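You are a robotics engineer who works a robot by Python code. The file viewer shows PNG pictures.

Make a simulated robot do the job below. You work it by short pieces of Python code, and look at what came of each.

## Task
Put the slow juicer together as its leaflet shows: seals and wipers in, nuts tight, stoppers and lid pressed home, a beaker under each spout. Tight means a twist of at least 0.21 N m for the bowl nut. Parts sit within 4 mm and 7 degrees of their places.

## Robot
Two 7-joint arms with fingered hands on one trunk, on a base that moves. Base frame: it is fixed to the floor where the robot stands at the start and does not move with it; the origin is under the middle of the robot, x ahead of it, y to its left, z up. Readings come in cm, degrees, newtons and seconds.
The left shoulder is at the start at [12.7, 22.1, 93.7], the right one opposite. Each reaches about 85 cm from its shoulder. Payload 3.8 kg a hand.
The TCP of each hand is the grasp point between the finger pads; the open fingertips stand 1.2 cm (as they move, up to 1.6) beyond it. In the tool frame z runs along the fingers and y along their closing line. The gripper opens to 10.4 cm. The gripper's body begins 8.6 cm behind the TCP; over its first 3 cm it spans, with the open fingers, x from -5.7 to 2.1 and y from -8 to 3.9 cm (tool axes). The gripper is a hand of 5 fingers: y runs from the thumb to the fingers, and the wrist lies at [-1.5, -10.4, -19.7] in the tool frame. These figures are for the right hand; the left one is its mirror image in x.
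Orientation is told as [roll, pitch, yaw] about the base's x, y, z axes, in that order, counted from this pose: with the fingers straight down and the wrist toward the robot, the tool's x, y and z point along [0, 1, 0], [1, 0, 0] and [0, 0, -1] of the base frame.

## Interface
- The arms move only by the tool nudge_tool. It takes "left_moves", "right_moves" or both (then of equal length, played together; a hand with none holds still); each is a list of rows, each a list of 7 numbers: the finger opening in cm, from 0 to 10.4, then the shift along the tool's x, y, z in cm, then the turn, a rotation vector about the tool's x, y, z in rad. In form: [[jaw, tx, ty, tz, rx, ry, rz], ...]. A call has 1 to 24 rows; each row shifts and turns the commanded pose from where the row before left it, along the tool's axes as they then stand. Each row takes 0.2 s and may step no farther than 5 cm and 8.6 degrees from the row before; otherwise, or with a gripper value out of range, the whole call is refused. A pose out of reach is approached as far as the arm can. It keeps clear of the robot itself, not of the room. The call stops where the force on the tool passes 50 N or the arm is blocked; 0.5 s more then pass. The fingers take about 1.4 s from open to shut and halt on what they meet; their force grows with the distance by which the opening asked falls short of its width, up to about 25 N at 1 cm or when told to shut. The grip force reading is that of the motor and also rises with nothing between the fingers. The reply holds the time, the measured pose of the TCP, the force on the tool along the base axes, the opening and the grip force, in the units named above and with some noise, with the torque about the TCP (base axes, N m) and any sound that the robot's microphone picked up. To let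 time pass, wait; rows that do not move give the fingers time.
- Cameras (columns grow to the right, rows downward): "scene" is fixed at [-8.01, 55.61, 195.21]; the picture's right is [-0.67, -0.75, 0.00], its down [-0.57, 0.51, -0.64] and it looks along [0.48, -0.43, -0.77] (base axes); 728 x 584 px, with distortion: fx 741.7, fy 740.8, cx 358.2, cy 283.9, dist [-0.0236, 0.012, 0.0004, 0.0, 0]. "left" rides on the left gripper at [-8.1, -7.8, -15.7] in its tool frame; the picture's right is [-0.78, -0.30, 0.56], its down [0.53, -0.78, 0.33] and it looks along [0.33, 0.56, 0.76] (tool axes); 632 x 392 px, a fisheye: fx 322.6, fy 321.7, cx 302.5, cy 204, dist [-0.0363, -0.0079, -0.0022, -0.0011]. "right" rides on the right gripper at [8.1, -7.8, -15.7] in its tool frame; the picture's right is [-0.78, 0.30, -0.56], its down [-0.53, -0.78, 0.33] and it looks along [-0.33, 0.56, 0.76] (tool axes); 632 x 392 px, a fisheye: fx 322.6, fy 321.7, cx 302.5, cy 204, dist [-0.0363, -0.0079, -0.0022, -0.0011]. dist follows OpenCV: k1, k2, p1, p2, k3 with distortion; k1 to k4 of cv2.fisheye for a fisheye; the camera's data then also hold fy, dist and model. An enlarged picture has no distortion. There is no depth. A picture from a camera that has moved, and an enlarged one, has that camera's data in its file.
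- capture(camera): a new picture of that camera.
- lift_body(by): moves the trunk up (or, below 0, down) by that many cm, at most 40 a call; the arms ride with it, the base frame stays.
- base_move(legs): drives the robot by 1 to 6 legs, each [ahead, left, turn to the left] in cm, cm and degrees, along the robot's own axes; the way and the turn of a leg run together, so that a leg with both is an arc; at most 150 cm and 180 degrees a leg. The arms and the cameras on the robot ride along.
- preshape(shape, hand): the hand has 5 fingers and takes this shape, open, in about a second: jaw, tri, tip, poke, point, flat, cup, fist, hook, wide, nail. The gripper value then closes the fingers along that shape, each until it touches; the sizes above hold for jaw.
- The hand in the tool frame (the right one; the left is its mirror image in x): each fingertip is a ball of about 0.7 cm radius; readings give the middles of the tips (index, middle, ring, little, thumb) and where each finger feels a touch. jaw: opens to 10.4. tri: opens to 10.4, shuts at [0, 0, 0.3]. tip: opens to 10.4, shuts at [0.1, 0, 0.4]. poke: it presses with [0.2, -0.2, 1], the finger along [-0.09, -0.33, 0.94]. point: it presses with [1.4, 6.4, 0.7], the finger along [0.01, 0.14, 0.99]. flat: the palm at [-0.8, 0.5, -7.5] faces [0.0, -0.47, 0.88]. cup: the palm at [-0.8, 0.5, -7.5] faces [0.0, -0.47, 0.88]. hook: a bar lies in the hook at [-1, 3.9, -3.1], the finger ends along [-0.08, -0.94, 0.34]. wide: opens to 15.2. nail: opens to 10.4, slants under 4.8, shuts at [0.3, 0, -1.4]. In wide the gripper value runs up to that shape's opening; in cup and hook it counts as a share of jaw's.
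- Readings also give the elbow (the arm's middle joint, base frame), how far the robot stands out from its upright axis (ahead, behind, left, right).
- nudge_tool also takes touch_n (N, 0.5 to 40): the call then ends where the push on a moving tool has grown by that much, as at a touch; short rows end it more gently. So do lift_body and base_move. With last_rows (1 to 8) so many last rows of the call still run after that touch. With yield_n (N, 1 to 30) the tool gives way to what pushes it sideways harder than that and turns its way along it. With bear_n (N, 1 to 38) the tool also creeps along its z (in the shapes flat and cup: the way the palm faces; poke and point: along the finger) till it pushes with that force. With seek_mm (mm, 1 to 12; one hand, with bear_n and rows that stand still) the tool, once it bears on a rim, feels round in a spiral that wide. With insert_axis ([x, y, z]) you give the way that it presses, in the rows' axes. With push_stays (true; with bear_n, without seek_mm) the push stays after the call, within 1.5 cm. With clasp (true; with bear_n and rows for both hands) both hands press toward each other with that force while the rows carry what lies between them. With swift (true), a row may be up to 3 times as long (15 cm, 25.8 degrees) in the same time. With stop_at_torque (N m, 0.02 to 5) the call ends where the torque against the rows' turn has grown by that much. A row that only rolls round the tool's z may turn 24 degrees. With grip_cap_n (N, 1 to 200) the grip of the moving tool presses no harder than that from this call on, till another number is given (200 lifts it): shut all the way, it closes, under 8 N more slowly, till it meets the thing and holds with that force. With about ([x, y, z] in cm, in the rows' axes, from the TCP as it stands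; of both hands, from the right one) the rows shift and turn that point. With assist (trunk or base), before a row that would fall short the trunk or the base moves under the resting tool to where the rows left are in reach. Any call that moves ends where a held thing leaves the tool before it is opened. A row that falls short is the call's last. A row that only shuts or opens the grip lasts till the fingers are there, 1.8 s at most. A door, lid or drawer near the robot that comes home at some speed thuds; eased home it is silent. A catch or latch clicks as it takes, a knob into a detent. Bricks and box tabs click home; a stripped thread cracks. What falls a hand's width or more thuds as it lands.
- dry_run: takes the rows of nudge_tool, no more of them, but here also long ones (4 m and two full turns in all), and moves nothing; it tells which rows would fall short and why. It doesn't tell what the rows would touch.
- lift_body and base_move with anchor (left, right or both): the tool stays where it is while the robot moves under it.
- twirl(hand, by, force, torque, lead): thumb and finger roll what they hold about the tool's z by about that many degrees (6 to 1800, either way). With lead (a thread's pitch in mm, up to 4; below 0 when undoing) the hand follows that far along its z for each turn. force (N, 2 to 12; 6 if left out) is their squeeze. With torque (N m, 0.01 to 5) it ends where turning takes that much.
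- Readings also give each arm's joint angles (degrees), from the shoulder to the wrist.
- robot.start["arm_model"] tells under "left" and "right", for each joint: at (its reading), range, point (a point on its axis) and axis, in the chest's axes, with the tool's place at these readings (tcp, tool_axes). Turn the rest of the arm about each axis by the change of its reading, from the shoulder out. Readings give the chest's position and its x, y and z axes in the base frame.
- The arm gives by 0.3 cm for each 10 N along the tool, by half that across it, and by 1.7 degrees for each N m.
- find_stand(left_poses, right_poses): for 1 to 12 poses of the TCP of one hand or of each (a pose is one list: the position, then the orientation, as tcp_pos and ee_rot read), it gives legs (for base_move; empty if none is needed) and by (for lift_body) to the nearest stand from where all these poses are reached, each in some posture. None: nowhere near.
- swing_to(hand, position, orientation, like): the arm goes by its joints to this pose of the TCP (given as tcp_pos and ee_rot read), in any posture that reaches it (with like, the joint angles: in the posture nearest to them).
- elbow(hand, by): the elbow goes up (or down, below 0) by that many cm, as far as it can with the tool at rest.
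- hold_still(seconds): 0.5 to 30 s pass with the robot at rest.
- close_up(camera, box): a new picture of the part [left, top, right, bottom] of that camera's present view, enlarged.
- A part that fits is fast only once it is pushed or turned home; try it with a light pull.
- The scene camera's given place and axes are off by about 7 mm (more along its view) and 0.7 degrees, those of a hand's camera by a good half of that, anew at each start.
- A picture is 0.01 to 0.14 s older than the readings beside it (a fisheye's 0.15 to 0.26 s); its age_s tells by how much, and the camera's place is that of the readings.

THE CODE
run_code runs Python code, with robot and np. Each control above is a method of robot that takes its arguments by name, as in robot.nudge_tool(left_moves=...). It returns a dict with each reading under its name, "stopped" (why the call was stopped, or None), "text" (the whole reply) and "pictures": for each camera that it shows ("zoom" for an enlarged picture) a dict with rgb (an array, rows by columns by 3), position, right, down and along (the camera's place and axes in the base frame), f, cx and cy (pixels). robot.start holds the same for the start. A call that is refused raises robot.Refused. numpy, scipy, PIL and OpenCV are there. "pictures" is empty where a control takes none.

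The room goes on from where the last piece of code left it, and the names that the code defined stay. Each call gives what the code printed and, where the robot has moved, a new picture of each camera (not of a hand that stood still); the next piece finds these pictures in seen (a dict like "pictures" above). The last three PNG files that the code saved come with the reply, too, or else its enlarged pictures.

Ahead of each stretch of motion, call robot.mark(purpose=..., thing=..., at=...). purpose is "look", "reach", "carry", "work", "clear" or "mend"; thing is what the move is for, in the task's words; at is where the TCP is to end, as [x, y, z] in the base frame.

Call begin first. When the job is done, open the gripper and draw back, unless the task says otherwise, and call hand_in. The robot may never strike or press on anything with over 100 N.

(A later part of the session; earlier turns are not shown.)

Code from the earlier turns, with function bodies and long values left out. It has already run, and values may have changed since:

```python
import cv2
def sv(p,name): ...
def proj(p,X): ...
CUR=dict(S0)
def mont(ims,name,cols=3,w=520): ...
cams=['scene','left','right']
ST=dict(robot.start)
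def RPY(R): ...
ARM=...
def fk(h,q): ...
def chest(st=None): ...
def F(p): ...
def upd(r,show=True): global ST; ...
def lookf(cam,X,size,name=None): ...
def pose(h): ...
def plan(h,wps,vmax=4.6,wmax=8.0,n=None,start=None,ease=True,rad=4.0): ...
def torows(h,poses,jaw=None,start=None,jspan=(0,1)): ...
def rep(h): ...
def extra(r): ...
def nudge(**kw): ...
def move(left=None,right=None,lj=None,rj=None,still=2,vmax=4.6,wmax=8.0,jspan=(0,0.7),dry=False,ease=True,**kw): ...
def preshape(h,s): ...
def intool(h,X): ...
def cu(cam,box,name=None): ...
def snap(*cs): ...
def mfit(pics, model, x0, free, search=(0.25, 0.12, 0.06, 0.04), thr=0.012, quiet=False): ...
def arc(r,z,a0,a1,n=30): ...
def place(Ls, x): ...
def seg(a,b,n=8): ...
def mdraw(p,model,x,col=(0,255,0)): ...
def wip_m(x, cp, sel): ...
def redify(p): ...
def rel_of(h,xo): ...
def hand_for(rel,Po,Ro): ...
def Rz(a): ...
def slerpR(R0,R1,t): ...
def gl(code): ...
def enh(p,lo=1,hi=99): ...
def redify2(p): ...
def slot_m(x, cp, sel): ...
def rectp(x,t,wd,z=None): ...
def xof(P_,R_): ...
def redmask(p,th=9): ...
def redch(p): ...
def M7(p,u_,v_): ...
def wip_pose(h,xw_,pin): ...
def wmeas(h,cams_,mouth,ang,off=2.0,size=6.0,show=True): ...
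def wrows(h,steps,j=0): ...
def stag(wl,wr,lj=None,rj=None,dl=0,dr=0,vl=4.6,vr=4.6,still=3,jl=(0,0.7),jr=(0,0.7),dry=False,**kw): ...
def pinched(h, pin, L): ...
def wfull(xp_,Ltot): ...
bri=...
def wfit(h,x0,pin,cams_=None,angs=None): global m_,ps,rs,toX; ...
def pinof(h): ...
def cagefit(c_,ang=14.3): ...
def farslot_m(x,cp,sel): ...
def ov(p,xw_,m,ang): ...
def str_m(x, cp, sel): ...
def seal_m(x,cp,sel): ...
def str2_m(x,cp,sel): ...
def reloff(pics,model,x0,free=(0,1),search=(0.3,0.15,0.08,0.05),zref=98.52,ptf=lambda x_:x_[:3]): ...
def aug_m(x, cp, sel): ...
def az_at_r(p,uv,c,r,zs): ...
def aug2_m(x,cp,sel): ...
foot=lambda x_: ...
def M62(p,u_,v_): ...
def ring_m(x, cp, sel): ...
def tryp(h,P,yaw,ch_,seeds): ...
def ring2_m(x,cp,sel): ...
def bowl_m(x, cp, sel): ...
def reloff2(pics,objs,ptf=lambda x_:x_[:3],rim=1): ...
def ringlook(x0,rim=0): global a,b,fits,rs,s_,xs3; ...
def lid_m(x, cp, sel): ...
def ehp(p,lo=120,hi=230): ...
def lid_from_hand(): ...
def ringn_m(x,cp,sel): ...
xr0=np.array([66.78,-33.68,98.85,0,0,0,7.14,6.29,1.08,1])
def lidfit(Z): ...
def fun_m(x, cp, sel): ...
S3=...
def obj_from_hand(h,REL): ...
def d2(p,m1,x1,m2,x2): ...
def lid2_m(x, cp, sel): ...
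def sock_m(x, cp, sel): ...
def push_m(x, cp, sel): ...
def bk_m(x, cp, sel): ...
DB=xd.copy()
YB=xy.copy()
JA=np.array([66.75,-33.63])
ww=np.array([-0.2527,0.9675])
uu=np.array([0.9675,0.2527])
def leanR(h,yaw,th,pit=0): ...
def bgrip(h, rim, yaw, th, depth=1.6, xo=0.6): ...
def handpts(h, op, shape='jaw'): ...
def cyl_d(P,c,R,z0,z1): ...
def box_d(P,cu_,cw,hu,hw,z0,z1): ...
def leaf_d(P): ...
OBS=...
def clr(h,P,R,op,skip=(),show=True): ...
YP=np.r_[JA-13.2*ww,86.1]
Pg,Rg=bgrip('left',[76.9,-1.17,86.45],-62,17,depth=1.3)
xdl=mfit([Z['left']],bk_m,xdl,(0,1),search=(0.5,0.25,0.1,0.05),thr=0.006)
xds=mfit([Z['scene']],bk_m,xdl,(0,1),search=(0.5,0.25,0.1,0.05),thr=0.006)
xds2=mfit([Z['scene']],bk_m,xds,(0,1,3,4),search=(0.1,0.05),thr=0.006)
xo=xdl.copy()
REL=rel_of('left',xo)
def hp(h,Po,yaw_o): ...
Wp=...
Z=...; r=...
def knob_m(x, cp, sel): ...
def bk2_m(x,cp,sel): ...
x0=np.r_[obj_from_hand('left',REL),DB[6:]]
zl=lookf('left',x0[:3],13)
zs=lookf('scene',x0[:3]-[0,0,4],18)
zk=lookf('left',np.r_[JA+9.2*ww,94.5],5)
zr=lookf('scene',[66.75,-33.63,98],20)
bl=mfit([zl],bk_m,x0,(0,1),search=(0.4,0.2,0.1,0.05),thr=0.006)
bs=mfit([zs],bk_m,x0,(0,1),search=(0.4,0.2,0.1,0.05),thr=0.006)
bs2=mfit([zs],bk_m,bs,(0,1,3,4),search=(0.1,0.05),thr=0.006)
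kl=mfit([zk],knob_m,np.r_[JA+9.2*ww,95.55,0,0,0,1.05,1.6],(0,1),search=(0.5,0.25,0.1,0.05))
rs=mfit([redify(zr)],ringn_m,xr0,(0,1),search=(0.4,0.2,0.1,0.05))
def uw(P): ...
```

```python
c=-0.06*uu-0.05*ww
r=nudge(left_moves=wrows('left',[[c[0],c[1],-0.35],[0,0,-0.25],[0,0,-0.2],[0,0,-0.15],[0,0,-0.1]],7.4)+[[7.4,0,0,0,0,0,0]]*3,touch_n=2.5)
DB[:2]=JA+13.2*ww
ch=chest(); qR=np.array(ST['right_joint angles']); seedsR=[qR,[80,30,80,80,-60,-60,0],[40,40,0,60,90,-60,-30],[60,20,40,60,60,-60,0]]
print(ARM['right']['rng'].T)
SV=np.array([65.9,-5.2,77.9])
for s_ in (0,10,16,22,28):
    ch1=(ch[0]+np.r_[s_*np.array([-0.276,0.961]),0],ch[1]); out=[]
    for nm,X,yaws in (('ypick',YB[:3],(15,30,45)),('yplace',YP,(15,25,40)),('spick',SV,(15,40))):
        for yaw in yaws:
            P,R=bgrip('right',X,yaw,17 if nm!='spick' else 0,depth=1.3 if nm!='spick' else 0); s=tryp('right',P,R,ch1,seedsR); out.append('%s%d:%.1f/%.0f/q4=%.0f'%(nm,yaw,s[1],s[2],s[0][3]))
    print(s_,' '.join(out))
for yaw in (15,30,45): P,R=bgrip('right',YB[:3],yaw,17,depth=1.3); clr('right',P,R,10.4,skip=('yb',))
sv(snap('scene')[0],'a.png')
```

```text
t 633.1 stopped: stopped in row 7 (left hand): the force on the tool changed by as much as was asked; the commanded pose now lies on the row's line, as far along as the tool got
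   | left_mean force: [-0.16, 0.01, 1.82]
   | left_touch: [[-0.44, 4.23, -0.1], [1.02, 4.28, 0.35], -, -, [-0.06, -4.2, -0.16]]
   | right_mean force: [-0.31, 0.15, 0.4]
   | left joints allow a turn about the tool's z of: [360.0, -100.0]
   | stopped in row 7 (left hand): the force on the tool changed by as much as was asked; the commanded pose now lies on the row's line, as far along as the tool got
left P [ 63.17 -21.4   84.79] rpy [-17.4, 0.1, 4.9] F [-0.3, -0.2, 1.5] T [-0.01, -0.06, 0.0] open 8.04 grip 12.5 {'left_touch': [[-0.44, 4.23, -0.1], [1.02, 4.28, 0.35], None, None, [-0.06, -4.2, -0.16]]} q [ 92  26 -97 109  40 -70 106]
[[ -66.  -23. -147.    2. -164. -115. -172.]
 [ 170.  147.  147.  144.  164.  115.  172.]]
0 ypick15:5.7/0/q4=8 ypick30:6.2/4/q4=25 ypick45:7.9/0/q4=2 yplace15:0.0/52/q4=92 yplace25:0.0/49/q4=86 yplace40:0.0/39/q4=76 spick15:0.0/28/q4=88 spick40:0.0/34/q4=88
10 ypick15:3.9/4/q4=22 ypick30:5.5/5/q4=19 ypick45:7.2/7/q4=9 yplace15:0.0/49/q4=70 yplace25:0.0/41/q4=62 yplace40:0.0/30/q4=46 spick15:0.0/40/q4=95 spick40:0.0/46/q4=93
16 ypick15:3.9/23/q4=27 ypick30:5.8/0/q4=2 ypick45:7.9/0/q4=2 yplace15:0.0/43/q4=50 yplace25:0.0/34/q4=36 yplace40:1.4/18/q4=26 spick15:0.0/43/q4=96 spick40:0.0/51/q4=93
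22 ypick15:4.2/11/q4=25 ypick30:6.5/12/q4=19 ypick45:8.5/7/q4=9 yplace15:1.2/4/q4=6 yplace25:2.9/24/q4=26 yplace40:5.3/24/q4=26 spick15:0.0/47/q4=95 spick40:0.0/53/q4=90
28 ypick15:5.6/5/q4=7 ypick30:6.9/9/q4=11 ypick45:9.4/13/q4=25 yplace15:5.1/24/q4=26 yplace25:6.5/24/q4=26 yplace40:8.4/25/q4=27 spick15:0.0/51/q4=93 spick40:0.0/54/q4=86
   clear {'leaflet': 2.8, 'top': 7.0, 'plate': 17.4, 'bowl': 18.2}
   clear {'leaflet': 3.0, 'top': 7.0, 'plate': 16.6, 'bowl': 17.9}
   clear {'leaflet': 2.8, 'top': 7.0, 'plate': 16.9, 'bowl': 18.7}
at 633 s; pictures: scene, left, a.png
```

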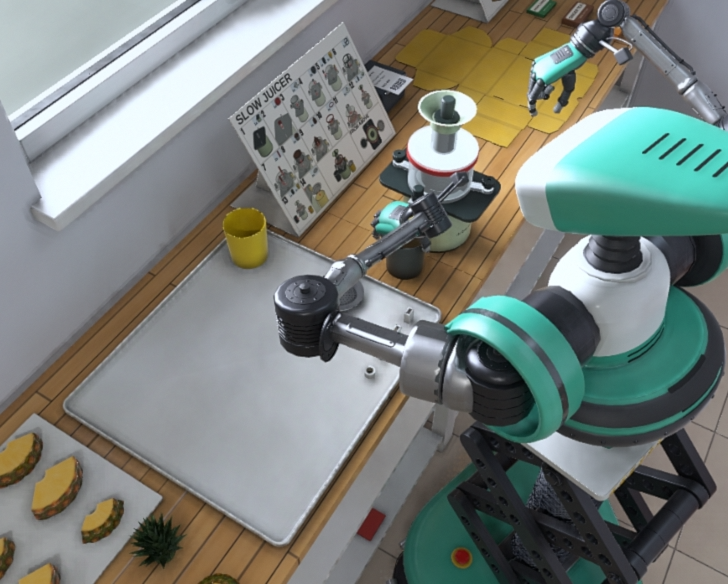

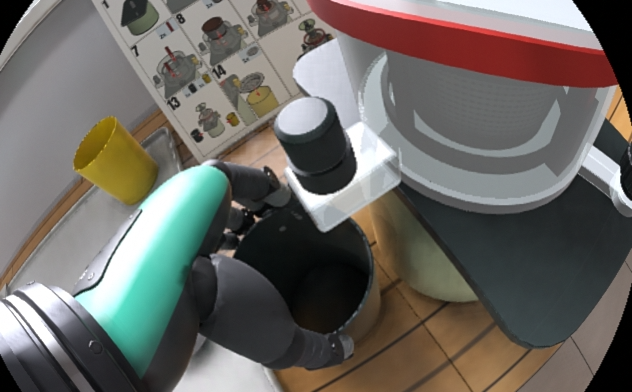

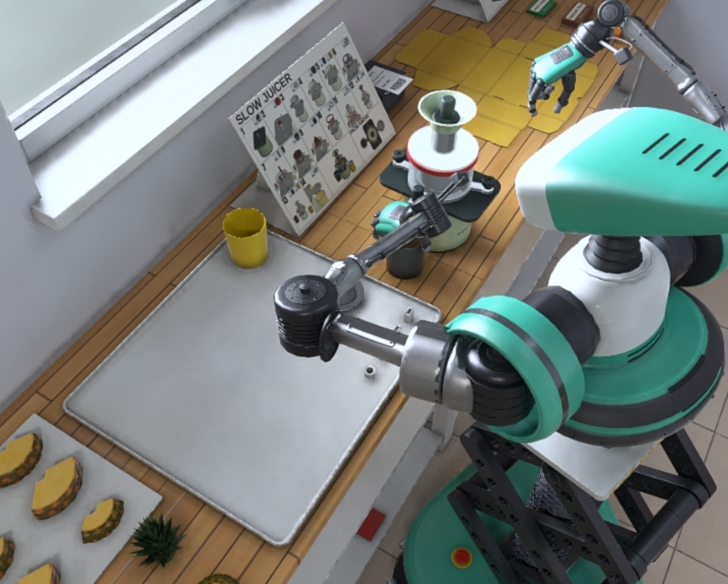

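```python
print({k:robot.start[k] for k in robot.start if 'chest' in k or 'trunk' in k or 'stands' in k})
print({k:ST[k] for k in ST if 'chest' in k or 'trunk' in k or 'stands' in k or 'heading' in k})
cp_,cR_=chest(); p,Rr,pts,axs=fk('right',qR); print('shoulder',cp_+cR_@pts[1],'in chest',pts[1], 'upper',np.linalg.norm(pts[3]-pts[1]),'fore',np.linalg.norm(pts[5]-pts[3]))
def P6(P,R): return [*map(float,P),*map(float,RPY(R))]
for th in (17,22):
  for yaw in (0,-15):
    Pk=bgrip('right',YB[:3],yaw,th,depth=1.3); Pl=bgrip('right',YP,22,th,depth=1.3); Ps=bgrip('right',SV,20,0,depth=0)
    r=robot.find_stand(right_poses=[P6(*Pk),P6(Pk[0]+[0,0,4],Pk[1]),P6(*Pl),P6(*Ps)])
    print(th,yaw,r['text'][:300]); clr('right',*Pk,10.4,skip=('yb',)); clr('right',*Pl,10.4,skip=('yb',))
```

```text
{'trunk travel left (down, up)': [-5.0, 40.6], 'stands out': [58.7, 31.6, 44.1, 53.6], 'chest position': [9.1, -0.1, 95.29], 'chest axes': [[0.9097, 0.0, -0.4153], [0.0, 1.0, 0.0], [0.4153, 0.0, 0.9097]]}
{'trunk travel left (down, up)': [-20.4, 25.3], 'robot x, y, heading': [13.41, -15.24, 0.1], 'stands out': [57.1, 39.0, 37.8, 56.7], 'chest position': [15.1, -14.99, 113.02], 'chest axes': [[0.9859, -0.0014, -0.1672], [0.0014, 1.0, 0.0002], [0.1672, -0.0004, 0.9859]]}
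shoulder [ 18.97 -37.11 112.36] in chest [  3.96 -22.11   0.01] upper 29.354599289304257 fore 32.92877851766566
17 0 legs: [[0.0, 0.0, 30.0]]
by: -20.0
   clear {'leaflet': 2.4, 'top': 7.0, 'plate': 18.8, 'db': 19.7}
   clear {'spouts': 2.3, 'stopY': 3.1, 'base': 4.3, 'plate': 4.3}
17 -15 legs: [[0.0, 0.0, 30.0]]
by: -20.0
   clear {'leaflet': 1.7, 'top': 7.0, 'plate': 20.0, 'db': 20.6}
   clear {'spouts': 2.3, 'stopY': 3.1, 'base': 4.3, 'plate': 4.3}
22 0 legs: [[0.0, 0.0, 30.0]]
by: -10.0
   clear {'leaflet': 1.8, 'top': 6.8, 'plate': 17.5, 'bowl': 18.1}
   clear {'spouts': 2.9, 'stopY': 3.9, 'base': 4.3, 'plate': 4.6}
22 -15 legs: [[0.0, 0.0, 30.0]]
by: -10.0
   clear {'leaflet': 1.4, 'top': 6.8, 'plate': 18.8, 'db': 19.2}
   clear {'spouts': 2.9, 'stopY': 3.9, 'base': 4.3, 'plate': 4.6}
at 633 s; pictures: scene
```

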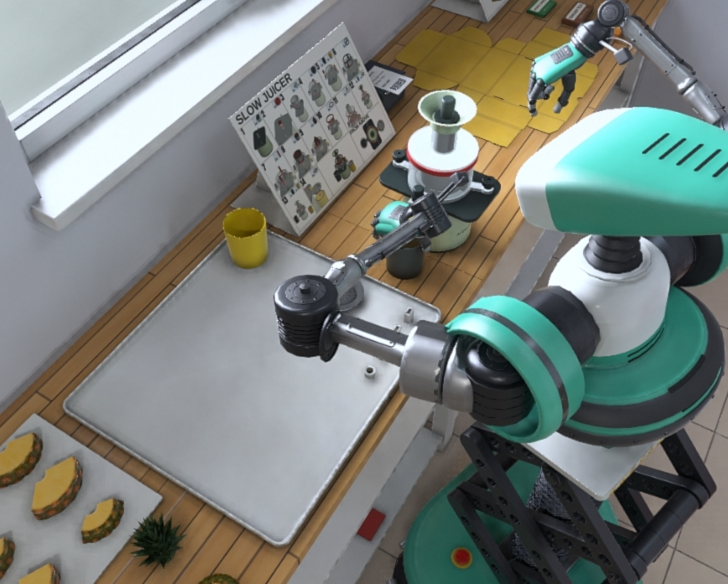

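```python
B0=np.array([13.41,-15.24]); cp_,cR_=chest()
def chest_at(s_,hd,fw=0):
    Rr=Rz(hd); b=B0+s_*np.array([-0.276,0.961])+fw*np.array([0.961,0.276]); return np.r_[b,0]+Rr@(cp_-np.r_[B0,0]),Rr@cR_
def armworst(h,P,R,ch1,rng=(-60,75)):
    S_=ch1[0]+ch1[1]@np.array([3.96,-22.11 if h=='right' else 22.11,0]); Wr=P+R@np.array([-1.5 if h=='right' else 1.5,-10.4,-19.7]); d=np.linalg.norm(Wr-S_); a,b=29.35,32.93
    if d>a+b: return d,None
    e=(Wr-S_)/d; t=(a*a-b*b+d*d)/(2*d); hh=np.sqrt(a*a-t*t); o=np.cross(e,[0,0,1])*(1 if h=='right' else -1); o/=np.linalg.norm(o); up=np.cross(o,e)*(1 if h=='right' else -1); m=99
    for an in np.radians(np.arange(rng[0],rng[1]+1,15)):
        E=S_+e*t+hh*(o*np.cos(an)+up*np.sin(an)); pts=np.r_[np.linspace(S_,E,8),np.linspace(E,Wr,12)]; rad=np.r_[[5.5]*7,7.5,7.5,[5]*3,[3.8]*8]
        m=min(m,min((OBS[k](pts)-rad).min() for k in ('funnel','bowl','plate')))
    return d,m
for hd in (16,24,30):
  for s_ in (6,12,18,24):
    ch1=chest_at(s_,hd); out=[]
    for nm,X,yaw,th,dp in (('ypick',YB[:3],20,17,1.3),('ypick',YB[:3],40,17,1.3),('yplace',YP,22,17,1.3),('yout',np.r_[JA-18.5*ww,88.5],22,17,1.3),('spick',SV,25,7,0),('splace',YP,25,7,0)):
        P,R=bgrip('right',X,yaw,th,depth=dp); d,m=armworst('right',P,R,ch1); out.append('%s%d d%.0f c%s'%(nm,yaw,d,'-' if m is None else '%.1f'%m))
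    print(hd,s_,' | '.join(out))
```

```text
16 6 ypick20 d61 c4.7 | ypick40 d64 c- | yplace22 d49 c10.5 | yout22 d53 c13.5 | spick25 d41 c3.4 | splace25 d47 c10.6
16 12 ypick20 d61 c7.2 | ypick40 d64 c- | yplace22 d54 c10.1 | yout22 d58 c13.0 | spick25 d41 c5.2 | splace25 d51 c10.3
16 18 ypick20 d62 c10.5 | ypick40 d65 c- | yplace22 d59 c10.3 | yout22 d63 c- | spick25 d41 c7.3 | splace25 d56 c9.8
16 24 ypick20 d63 c- | ypick40 d66 c- | yplace22 d64 c- | yout22 d68 c- | spick25 d42 c9.5 | splace25 d61 c9.0
24 6 ypick20 d58 c0.0 | ypick40 d61 c2.2 | yplace22 d48 c9.9 | yout22 d52 c12.5 | spick25 d38 c2.6 | splace25 d46 c10.1
24 12 ypick20 d58 c3.0 | ypick40 d61 c5.7 | yplace22 d53 c9.5 | yout22 d57 c12.1 | spick25 d38 c5.0 | splace25 d50 c9.9
24 18 ypick20 d59 c6.7 | ypick40 d62 c- | yplace22 d58 c9.7 | yout22 d62 c- | spick25 d39 c7.3 | splace25 d55 c9.4
24 24 ypick20 d60 c10.4 | ypick40 d64 c- | yplace22 d63 c- | yout22 d68 c- | spick25 d40 c9.6 | splace25 d61 c8.6
30 6 ypick20 d56 c-2.0 | ypick40 d59 c-1.1 | yplace22 d48 c9.4 | yout22 d52 c11.7 | spick25 d36 c1.9 | splace25 d45 c9.7
30 12 ypick20 d56 c1.2 | ypick40 d59 c2.4 | yplace22 d53 c9.0 | yout22 d57 c11.4 | spick25 d36 c5.1 | splace25 d50 c9.5
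30 18 ypick20 d57 c5.0 | ypick40 d60 c6.8 | yplace22 d58 c9.3 | yout22 d62 c- | spick25 d37 c7.5 | splace25 d55 c9.1
30 24 ypick20 d58 c9.0 | ypick40 d62 c12.3 | yplace22 d63 c- | yout22 d68 c- | spick25 d39 c9.9 | splace25 d61 c8.2
at 633 s; pictures: none, as the robot has not moved
```

```python
p=CUR['scene']; q=F(p); im_=cv2.resize(p['rgb'],None,fx=2,fy=2,interpolation=cv2.INTER_CUBIC)
for z,Rr,col in ((12,30,(255,0,0)),(25,28,(255,255,0))):
    a_=np.radians(np.arange(0,360,3)); P=np.c_[13.41+Rr*np.cos(a_),-15.24+Rr*np.sin(a_),np.full(len(a_),z)]
    for uv in proj(q,P): cv2.circle(im_,(int(uv[0]*2),int(uv[1]*2)),2,col,-1)
sv(im_,'a.png')
zb=cu('scene',[330,400,620,584]); sv(bri(zb) if not isinstance(bri(zb),dict) else bri(zb)['rgb'],'b.png')
```

```text
at 633 s; pictures: a.png, b.png
```

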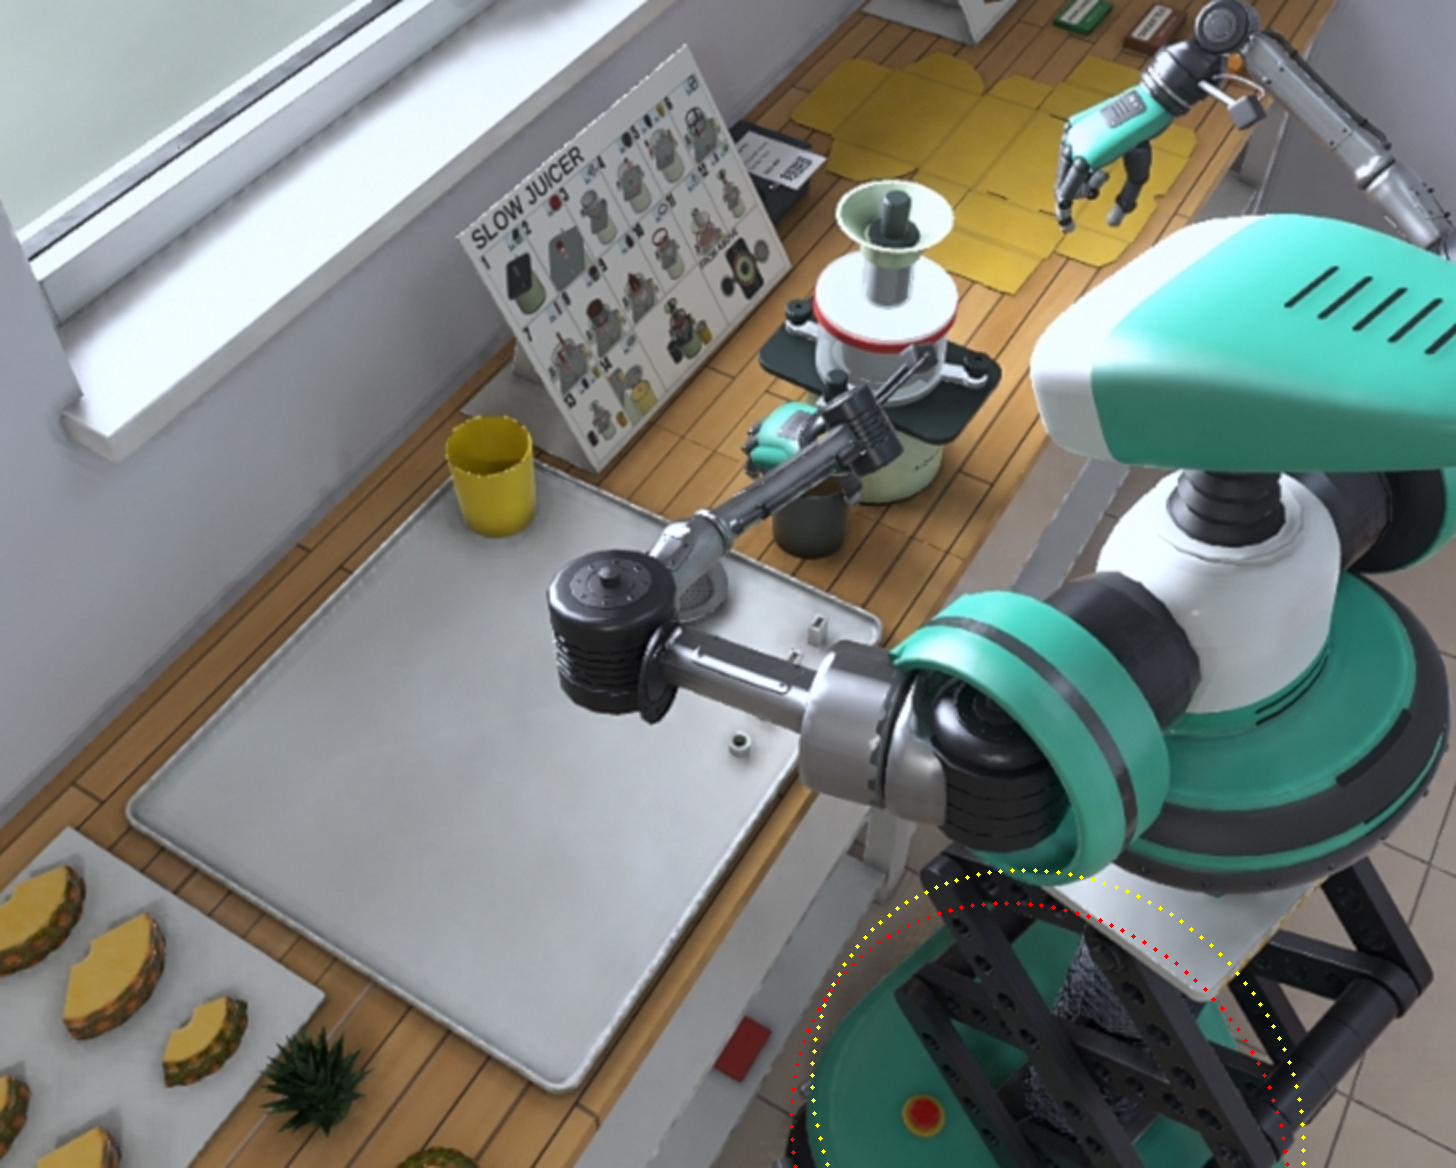

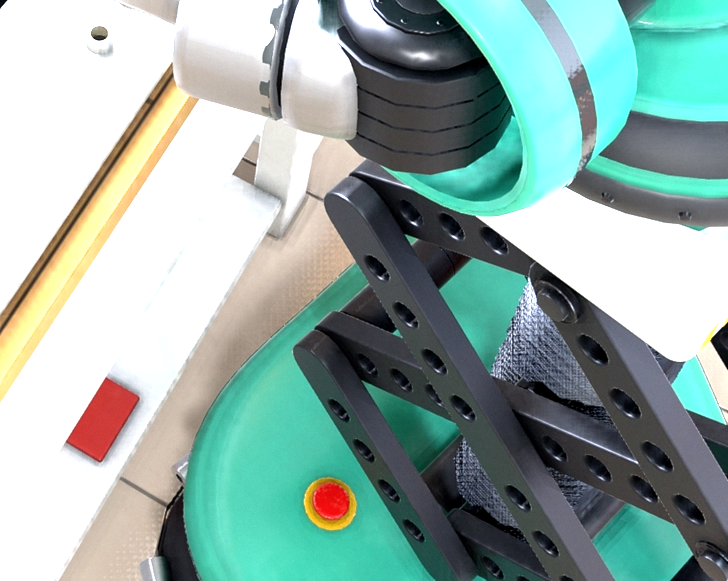

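```python
P_,R_=pose('left')
W1=[(P_+R_@np.array([0,0,-4.0])+np.r_[0.8*ww,0],R_,2.5),(np.array([59.5,-8.5,99.0]),leanR('left',-10,8))]
for P,R in plan('left',W1,3.0)[:5]:
    o=clr('left',P,R,10.4,skip=('db',),show=False); k=min(o,key=o.get); print(np.round(P,1),k,round(o[k],1),end='; ')
r=move(left=W1,dry=True,vmax=3.0)
if 'every row is in reach' in r['text']:
    robot.mark(purpose='clear',thing='dark beaker',at=[59.5,-8.5,99.0])
    r=nudge(left_moves=[[10.4,0,0,0,0,0,0]])
    r=move(left=W1,vmax=3.0,still=3)
    ps=snap()
    zs=lookf('scene',[63.4,-20.9,82],18); zl=lookf('left',[63.4,-20.9,84],16); zk=lookf('left',np.r_[JA+9.2*ww,94.5],5)
    x0=np.r_[JA+13.2*ww,86.0,0,0,0,DB[6:]]
    bl=mfit([zl],bk_m,x0,(0,1),search=(0.4,0.2,0.1,0.05),thr=0.006); bs=mfit([zs],bk_m,x0,(0,1),search=(0.4,0.2,0.1,0.05),thr=0.006)
    kl=mfit([zk],knob_m,np.r_[JA+9.2*ww,95.55,0,0,0,1.05,1.6],(0,1),search=(0.5,0.25,0.1,0.05)) if zk else np.zeros(3)
    print('left: beaker',uw(bl),'stopper',uw(kl),'scene: beaker',uw(bs))
    mont([mdraw(zl,bk_m,bl),mdraw(zs,bk_m,bs)],'a.png',cols=2,w=700)
```

```text
[ 63.1 -20.7  86.2] spouts 3.0; [ 62.7 -19.1  88.7] spouts 4.1; [ 62.2 -17.1  90.8] spouts 4.9; [ 61.5 -15.   92.8] spouts 6.3; [ 60.9 -12.9  94.8] spouts 8.1; 10 rows; every row is in reach
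left fingertips at the last pose, as now bent (base frame): [[64.1, -10.0, 98.6], [64.5, -8.3, 98.4], [64.4, -6.6, 98.5], [64.8, -4.9, 99.7], [55.0, -7.7, 98.6]]
t 638.2 stopped: None
   | left_mean force: [-0.01, -0.2, 0.2]
   | right_mean force: [0.17, 0.01, 0.07]
   | left joints allow a turn about the tool's z of: [360.0, -100.0]
left P [ 63.17 -21.4   84.74] rpy [-17.4, 0.2, 4.9] F [-0.2, 0.7, 0.1] T [-0.02, -0.01, 0.0] open 9.63 grip 0.0 {} q [ 92  26 -97 109  40 -70 106]
t 640.6 stopped: None
   | left_mean force: [-0.05, 0.21, 0.36]
   | right_mean force: [-0.07, 0.02, 0.02]
   | left joints allow a turn about the tool's z of: [220.0, -140.0]
left P [59.54 -8.51 99.09] rpy [-7.7, -0.3, -10.0] F [0.0, 0.6, 0.1] T [0.03, 0.02, 0.02] open 9.63 grip 0.1 {} q [109  53 -88 128  68 -73  72]
  fit [ 63.26 -20.84  86.     0.     0.     0.     4.43   4.19  10.1    3.85] inl 0.55 143
  fit [ 63.32 -20.98  86.     0.     0.     0.     4.43   4.19  10.1    3.85] inl 0.72 145
  fit [ 64.27 -24.59  95.55   0.     0.     0.     1.05   1.6 ] inl 0.78 58
left: beaker [-0.14 13.26] stopper [-0.12  9.37] scene: beaker [-0.12 13.11]
at 642 s; pictures: scene, left, a.png
```

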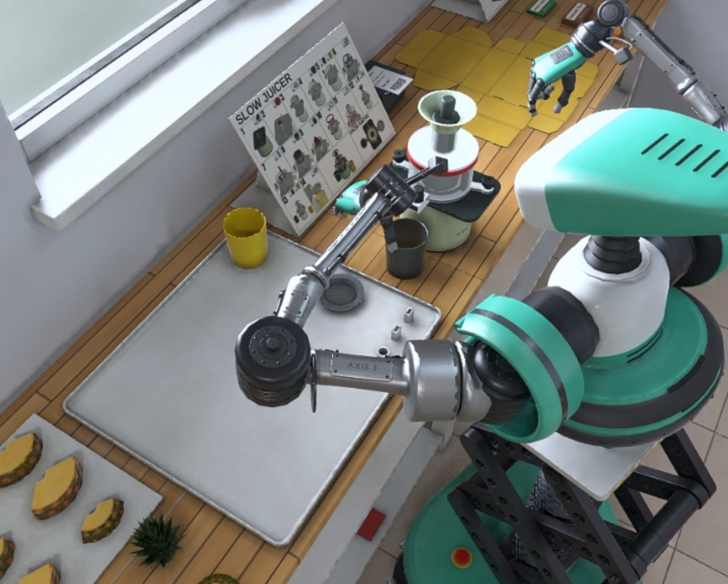

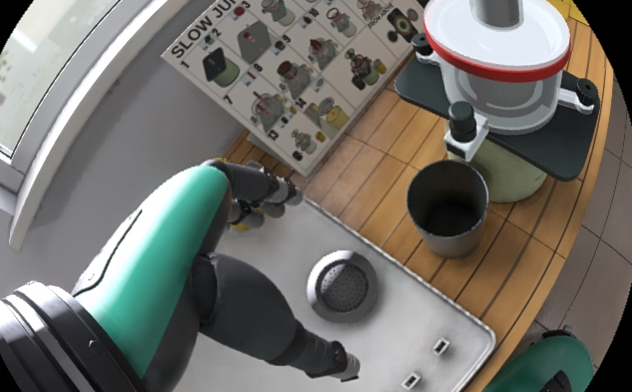

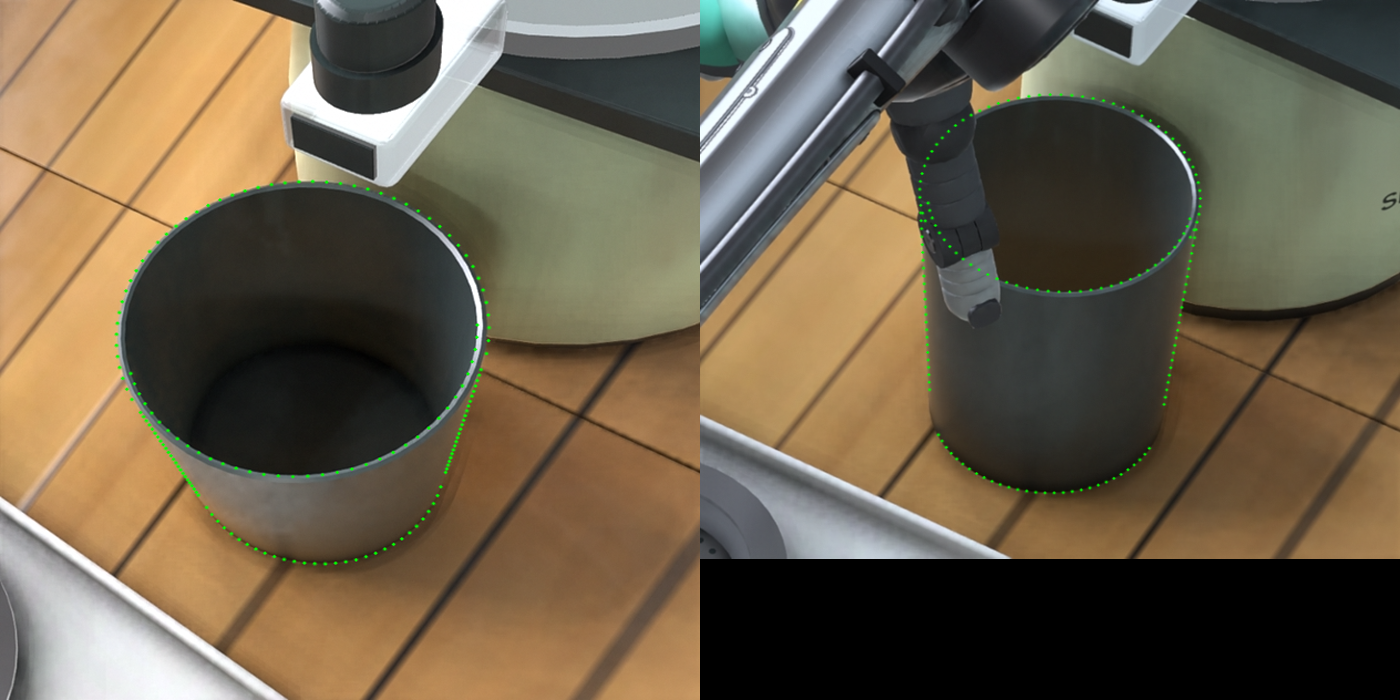

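```python
S3['sieve4']=lookf('left',[65.9,-5.2,77.5],14)
robot.mark(purpose='reach',thing='yellow beaker',at=[87.7,2.5,85.2])
r=upd(robot.base_move(legs=[[-0.8,15.8,27]],anchor='right')); extra(r); rep('left'); rep('right')
print({k:ST[k] for k in ST if 'chest' in k or 'stands' in k or 'heading' in k or 'elbow' in k})
ps=snap(); mont([p['rgb'] for p in ps],'a.png',cols=3,w=632)
```

```text
t 649.9 stopped: None
left P [46.98 26.88 99.05] rpy [-7.7, -0.2, 17.1] F [-0.5, -0.1, 0.3] T [0.03, -0.01, 0.0] open 9.63 grip 0.0 {} q [108  52 -88 128  68 -73  72]
right P [ 60.18 -56.83 100.17] rpy [-0.1, 0.1, 60.0] F [-0.2, 0.1, 0.0] T [0.03, -0.01, -0.03] open 3.49 grip 0.0 {} q [ 54 114 -67  46 153 -92 -97]
{'left_elbow': [12.02, 49.84, 115.49], 'right_elbow': [31.64, -44.41, 120.09], 'robot x, y, heading': [9.04, -0.1, 27.2], 'stands out': [54.2, 38.1, 49.3, 86.3], 'chest position': [10.5, 0.63, 113.06], 'chest axes': [[0.878, 0.4492, -0.1653], [-0.4554, 0.8903, 0.0004], [0.1474, 0.0749, 0.9862]]}
at 650 s; pictures: scene, left, a.png
```

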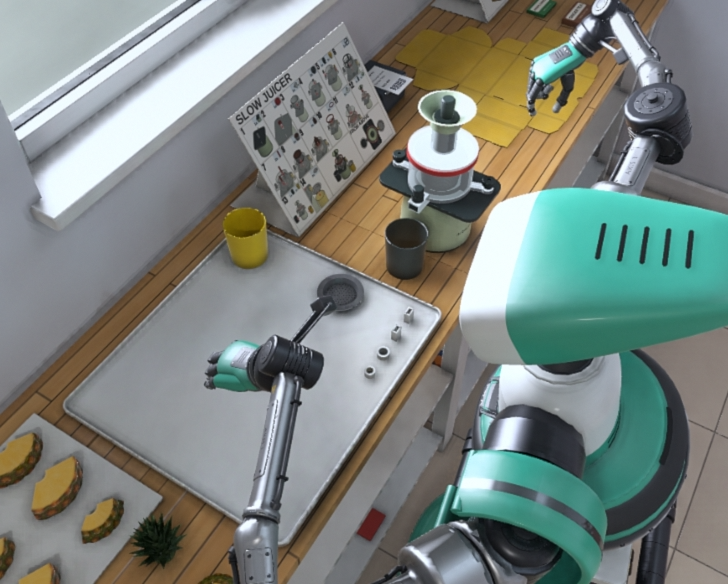

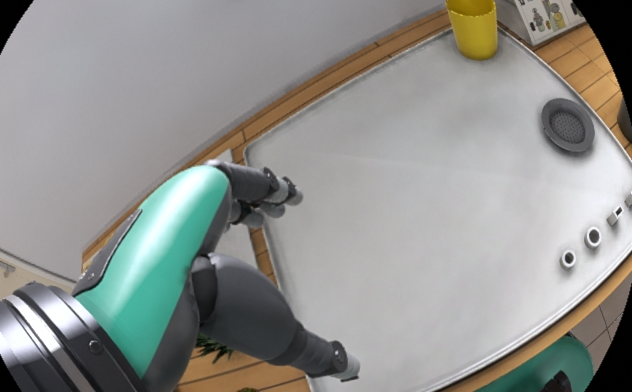

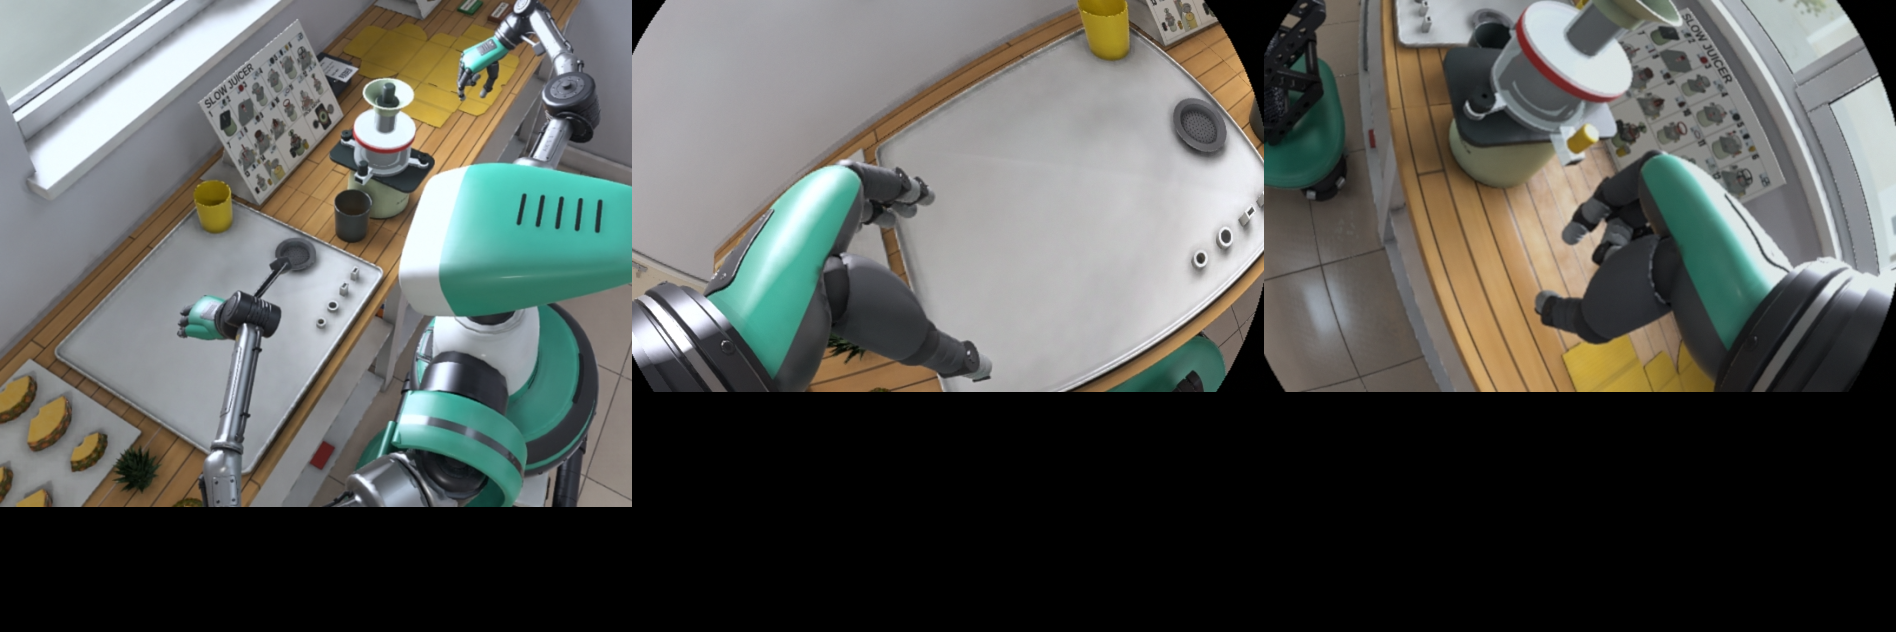

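```python
ch=chest()
def pathclr(h,W_,op,skip=(),start=None,load=None,vmax=4.6):
    out=[]
    for P,R in plan(h,W_,vmax,start=start):
        o=clr(h,P,R,op,skip=skip,show=False); k=min(o,key=o.get); d,m=armworst(h,P,R,ch); s='%s %s%.1f d%.0f arm%s'%(np.round(P).astype(int),k,o[k],d,'-' if m is None else '%.1f'%m)
        if load is not None:
            rel,Rl,H=load; Ro=R@rel[1].T; Po=P-Ro@rel[0]; a_=np.radians(np.arange(0,360,15)); Q=np.concatenate([Po+np.c_[Rl*np.cos(a_),Rl*np.sin(a_),np.full(len(a_),-z)]@Ro.T for z in np.linspace(0,H,6)])
            o2={k:f(Q).min() for k,f in OBS.items() if k not in skip}; k=min(o2,key=o2.get); s+=' load %s%.1f'%(k,o2[k])
        print(s)
Pg,Rg=bgrip('right',[87.54,1.89,86.45],20,17,depth=1.3); Pp,Rp=bgrip('right',YP,20,17,depth=1.3)
W1=[([51.5,-42,104],leanR('right',40,6),8),([51,-20,104],leanR('right',30,10),10),([76,0,98],Rg,10),(Pg+[0,0,4.5],Rg)]
pathclr('right',W1,8,skip=())
r=move(right=W1+[(Pg,Rg)],dry=True)
```

```text
[ 59 -55 101] bowl9.9 d57 arm19.9
[ 57 -51 102] bowl7.6 d52 arm20.6
[ 55 -47 103] bowl6.2 d48 arm21.2
[ 53 -43 103] funnel5.0 d44 arm20.5
[ 52 -39 104] funnel3.2 d39 arm19.4
[ 51 -34 104] funnel1.9 d36 arm18.2
[ 51 -30 104] funnel2.2 d32 arm17.1
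[ 52 -25 104] funnel3.9 d29 arm16.1
[ 53 -21 104] funnel5.5 d28 arm14.8
[ 55 -17 103] funnel6.9 d28 arm12.1
[ 59 -14 102] funnel7.8 d30 arm9.2
[ 62 -11 101] funnel8.5 d32 arm6.8
[ 65  -8 101] funnel9.4 d35 arm4.8
[ 69  -6 100] funnel10.8 d38 arm3.3
[72 -3 99] funnel12.0 d42 arm2.5
[76 -1 97] yb9.4 d45 arm2.6
[80  1 95] yb7.0 d49 arm3.2
[83  2 93] yb4.5 d53 arm2.9
[86  2 91] yb2.5 d56 arm3.5
[87  2 90] yb1.7 d57 arm3.8
23 rows; every row is in reach
right fingertips at the last pose, as now bent (base frame): [[89.6, 3.3, 84.8], [87.8, 0.2, 89.4], [88.1, -1.6, 89.8], [88.5, -2.8, 90.0], [85.0, 1.6, 84.9]]
at 653 s; pictures: scene
```

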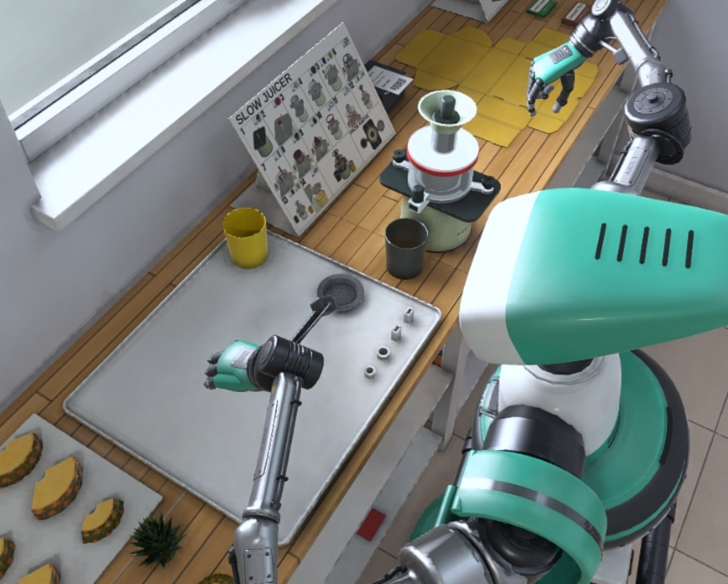

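```python
W1=[([50,-43,105],leanR('right',40,6),8),([48.5,-18,105],leanR('right',30,8),10),([73,7,100],leanR('right',24,14),10),(Pg+[0,0,4.5],Rg)]
pathclr('right',W1,8,skip=())
r=move(right=W1+[(Pg,Rg)],dry=True)
if 'every row is in reach' in r['text']:
    ps_=plan('right',W1,4.6); rows=torows('right',ps_,10.4,jspan=(0.55,0.95))
    r=nudge(right_moves=rows); print(ST['right_elbow'])
    if not r['stopped']:
        r=preshape('right','jaw')
    ps=snap()
    Z={c:lookf(c,[87.5,1.9,84],20) for c in cams}
    xyr=mfit([Z['right']],bk_m,YB,(0,1),search=(0.6,0.3,0.1,0.05))
    mont([Z['scene'],Z['left'],mdraw(Z['right'],bk_m,xyr)],'a.png',cols=3,w=620)
```

```text
[ 59 -55 101] bowl10.1 d57 arm20.0
[ 56 -51 102] bowl8.3 d53 arm21.0
[ 54 -48 103] bowl7.6 d48 arm22.2
[ 52 -44 104] funnel6.6 d44 arm22.2
[ 50 -40 105] funnel5.1 d40 arm21.5
[ 50 -35 105] funnel3.9 d36 arm20.5
[ 49 -31 105] funnel3.9 d32 arm19.5
[ 49 -26 105] funnel5.6 d29 arm19.0
[ 49 -22 105] funnel7.7 d26 arm17.5
[ 51 -18 105] funnel9.8 d25 arm13.5
[ 53 -14 104] funnel11.5 d25 arm9.6
[ 56 -10 103] funnel12.7 d27 arm6.6
[ 59  -7 103] funnel14.0 d30 arm4.4
[ 62  -4 102] funnel15.4 d33 arm3.1
[ 65  -1 102] funnel17.3 d36 arm2.6
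[ 69   2 101] yb15.7 d39 arm2.9
[72  4 99] yb12.7 d43 arm3.5
[76  5 97] yb9.7 d47 arm4.0
[80  5 95] yb7.0 d50 arm3.8
[83  4 92] yb4.4 d53 arm3.4
[86  3 91] yb2.5 d56 arm3.5
[87  2 90] yb1.7 d57 arm3.8
24 rows; every row is in reach
right fingertips at the last pose, as now bent (base frame): [[89.6, 3.3, 84.8], [87.8, 0.2, 89.4], [88.1, -1.6, 89.8], [88.4, -2.8, 90.0], [85.0, 1.6, 84.9]]
t 657.1 stopped: None
   | right hand out of reach, approached as far as the arm can: row 10 (row 10: joint 4 at its end (1 is at the shoulder); short by 1.0 cm and 0.0 degrees)
   | right joints allow a turn about the tool's z of: [0.0, -120.0]
right P [ 50.68 -18.45 104.5 ] rpy [8.2, 0.3, 30.5] F [0.6, 0.1, -0.4] T [0.05, -0.01, -0.01] open 3.49 grip 0.0 {} q [106 131 -65 144 111 -72  15]
[19.37, -46.06, 111.6]
t 658.1 stopped: None
9.47 [[0.61, 5.77, 0.34], [-1.1, 5.53, 0.34], [-2.69, 5.07, 0.23], [-4.45, 4.92, -1.45], [-0.02, -5.88, 0.23]]
  fit [87.51  2.25 86.41  0.    0.    0.    4.43  4.19 10.1   3.85] inl 0.71 146
at 659 s; pictures: scene, right, a.png
```

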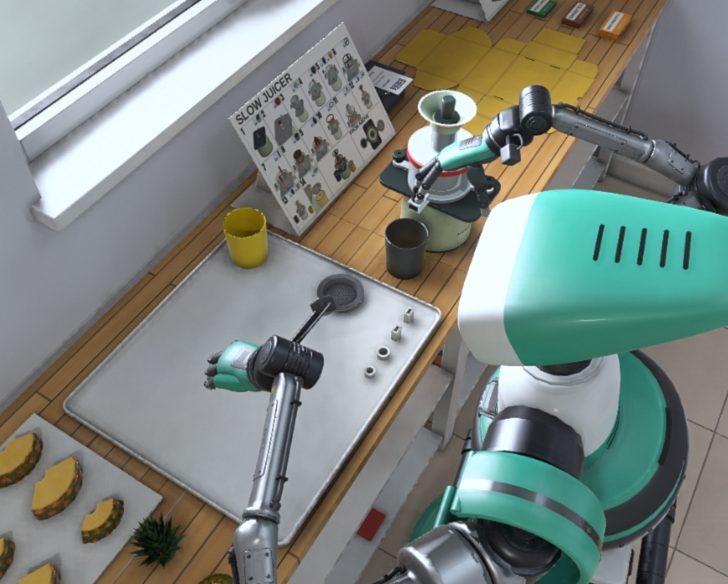

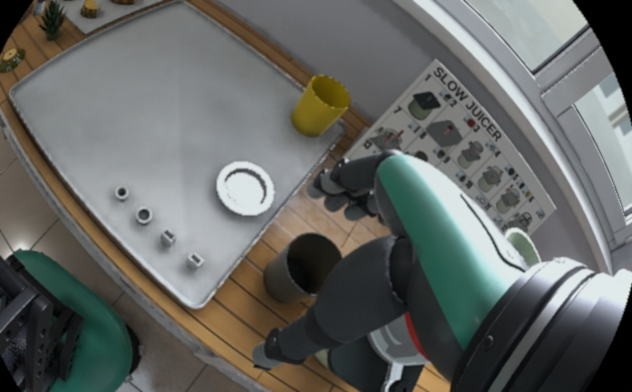

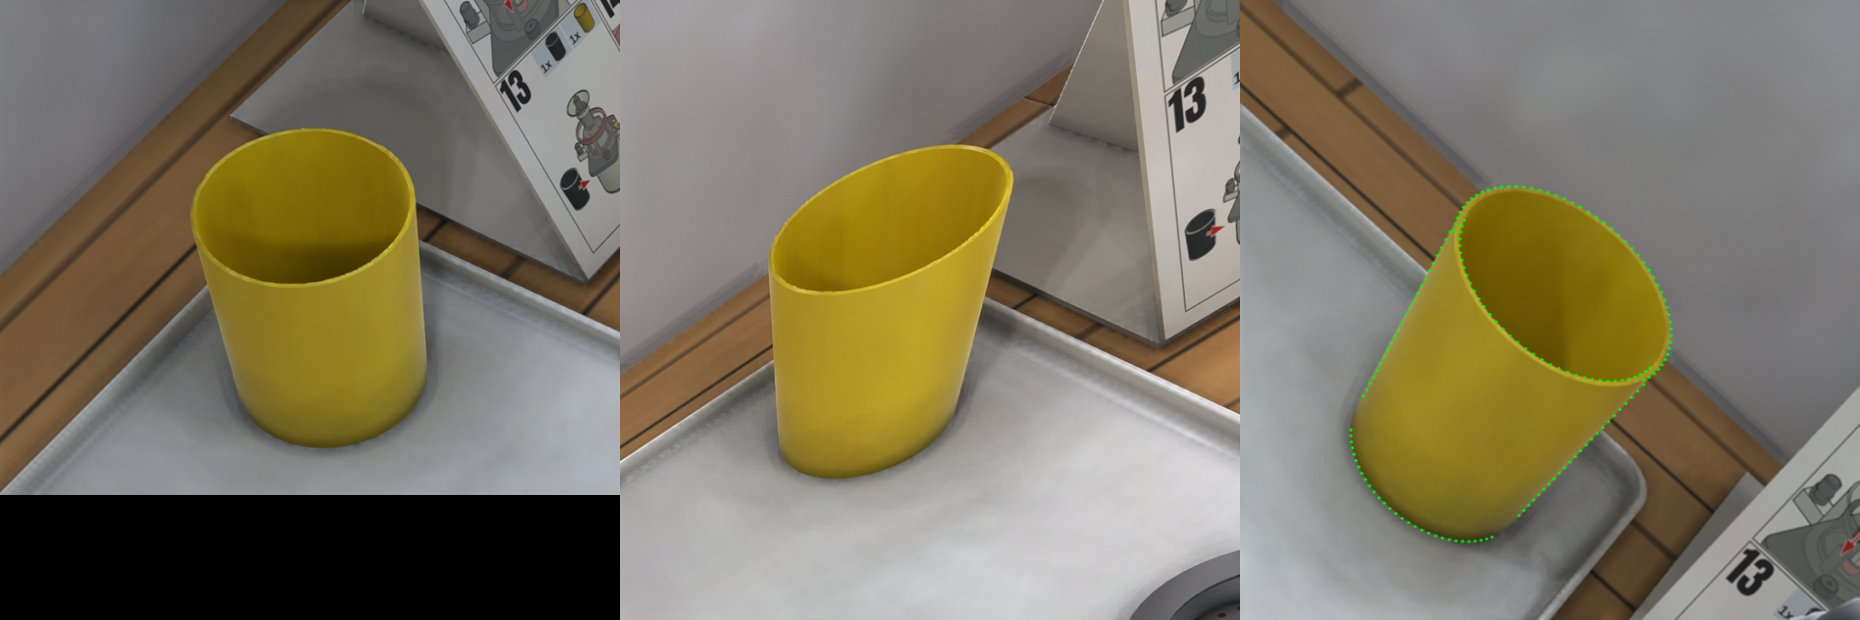

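```python
S3['sieve_r']=lookf('right',[65.9,-5.2,77.5],14)
Pg,Rg=bgrip('right',[87.54,2.0,86.45],20,17,depth=1.3)
W1=[([60,-7,103],leanR('right',27,11),6),([74,6,99.5],leanR('right',24,14),10),(Pg+[0,0,4.5],Rg)]
pathclr('right',W1,10.4)
r=move(right=W1+[(Pg,Rg)],dry=True)
if 'every row is in reach' in r['text']:
    r=move(right=W1,rj=10.4,still=3,vmax=4.0); print(ST['right_elbow'],ST['right_fingertips'])
    ps=snap()
    Z={c:lookf(c,[87.5,1.9,84],20) for c in cams}
    xyr=mfit([Z['right']],bk_m,YB,(0,1),search=(0.6,0.3,0.1,0.05))
    mont([Z['scene'],Z['left'],mdraw(Z['right'],bk_m,xyr)],'a.png',cols=3,w=620)
```

```text
[ 52 -17 104] funnel9.6 d26 arm12.2
[ 55 -13 104] funnel10.8 d27 arm8.8
[ 58 -10 103] funnel12.2 d29 arm6.1
[ 60  -7 103] funnel13.7 d31 arm4.1
[ 63  -4 102] funnel15.1 d34 arm2.9
[ 66  -1 101] funnel16.7 d37 arm2.5
[ 70   2 100] yb14.4 d40 arm2.8
[73  4 99] yb11.8 d44 arm3.5
[77  5 97] yb9.3 d47 arm3.9
[80  4 95] yb6.9 d50 arm3.8
[84  4 92] yb4.4 d53 arm3.4
[86  3 91] yb2.5 d56 arm3.5
[87  3 90] yb2.2 d57 arm3.8
16 rows; every row is in reach
right fingertips at the last pose, as now bent (base frame): [[92.6, 5.0, 85.5], [93.2, 3.6, 84.8], [93.8, 2.0, 84.7], [94.3, -0.1, 86.0], [81.8, 0.5, 85.3]]
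t 664.9 stopped: None
   | left_mean force: [0.31, 0.08, -0.21]
   | right_mean force: [0.15, 0.17, 0.11]
   | right joints allow a turn about the tool's z of: [70.0, -40.0]
right P [87.44  2.43 89.92] rpy [17.1, -0.1, 20.1] F [-0.4, -0.4, -0.6] T [-0.01, 0.02, -0.01] open 9.63 grip 0.0 {} q [ 85  48 -71  59  82 -52  21]
[52.1, -25.17, 107.7] [[0.55, 5.76, 0.21], [-1.13, 5.9, 0.32], [-2.8, 5.91, 0.03], [-4.37, 5.72, -1.93], [-0.02, -5.88, 0.23]]
  fit [87.4   2.03 86.41  0.    0.    0.    4.43  4.19 10.1   3.85] inl 0.42 103
at 666 s; pictures: scene, right, a.png
```

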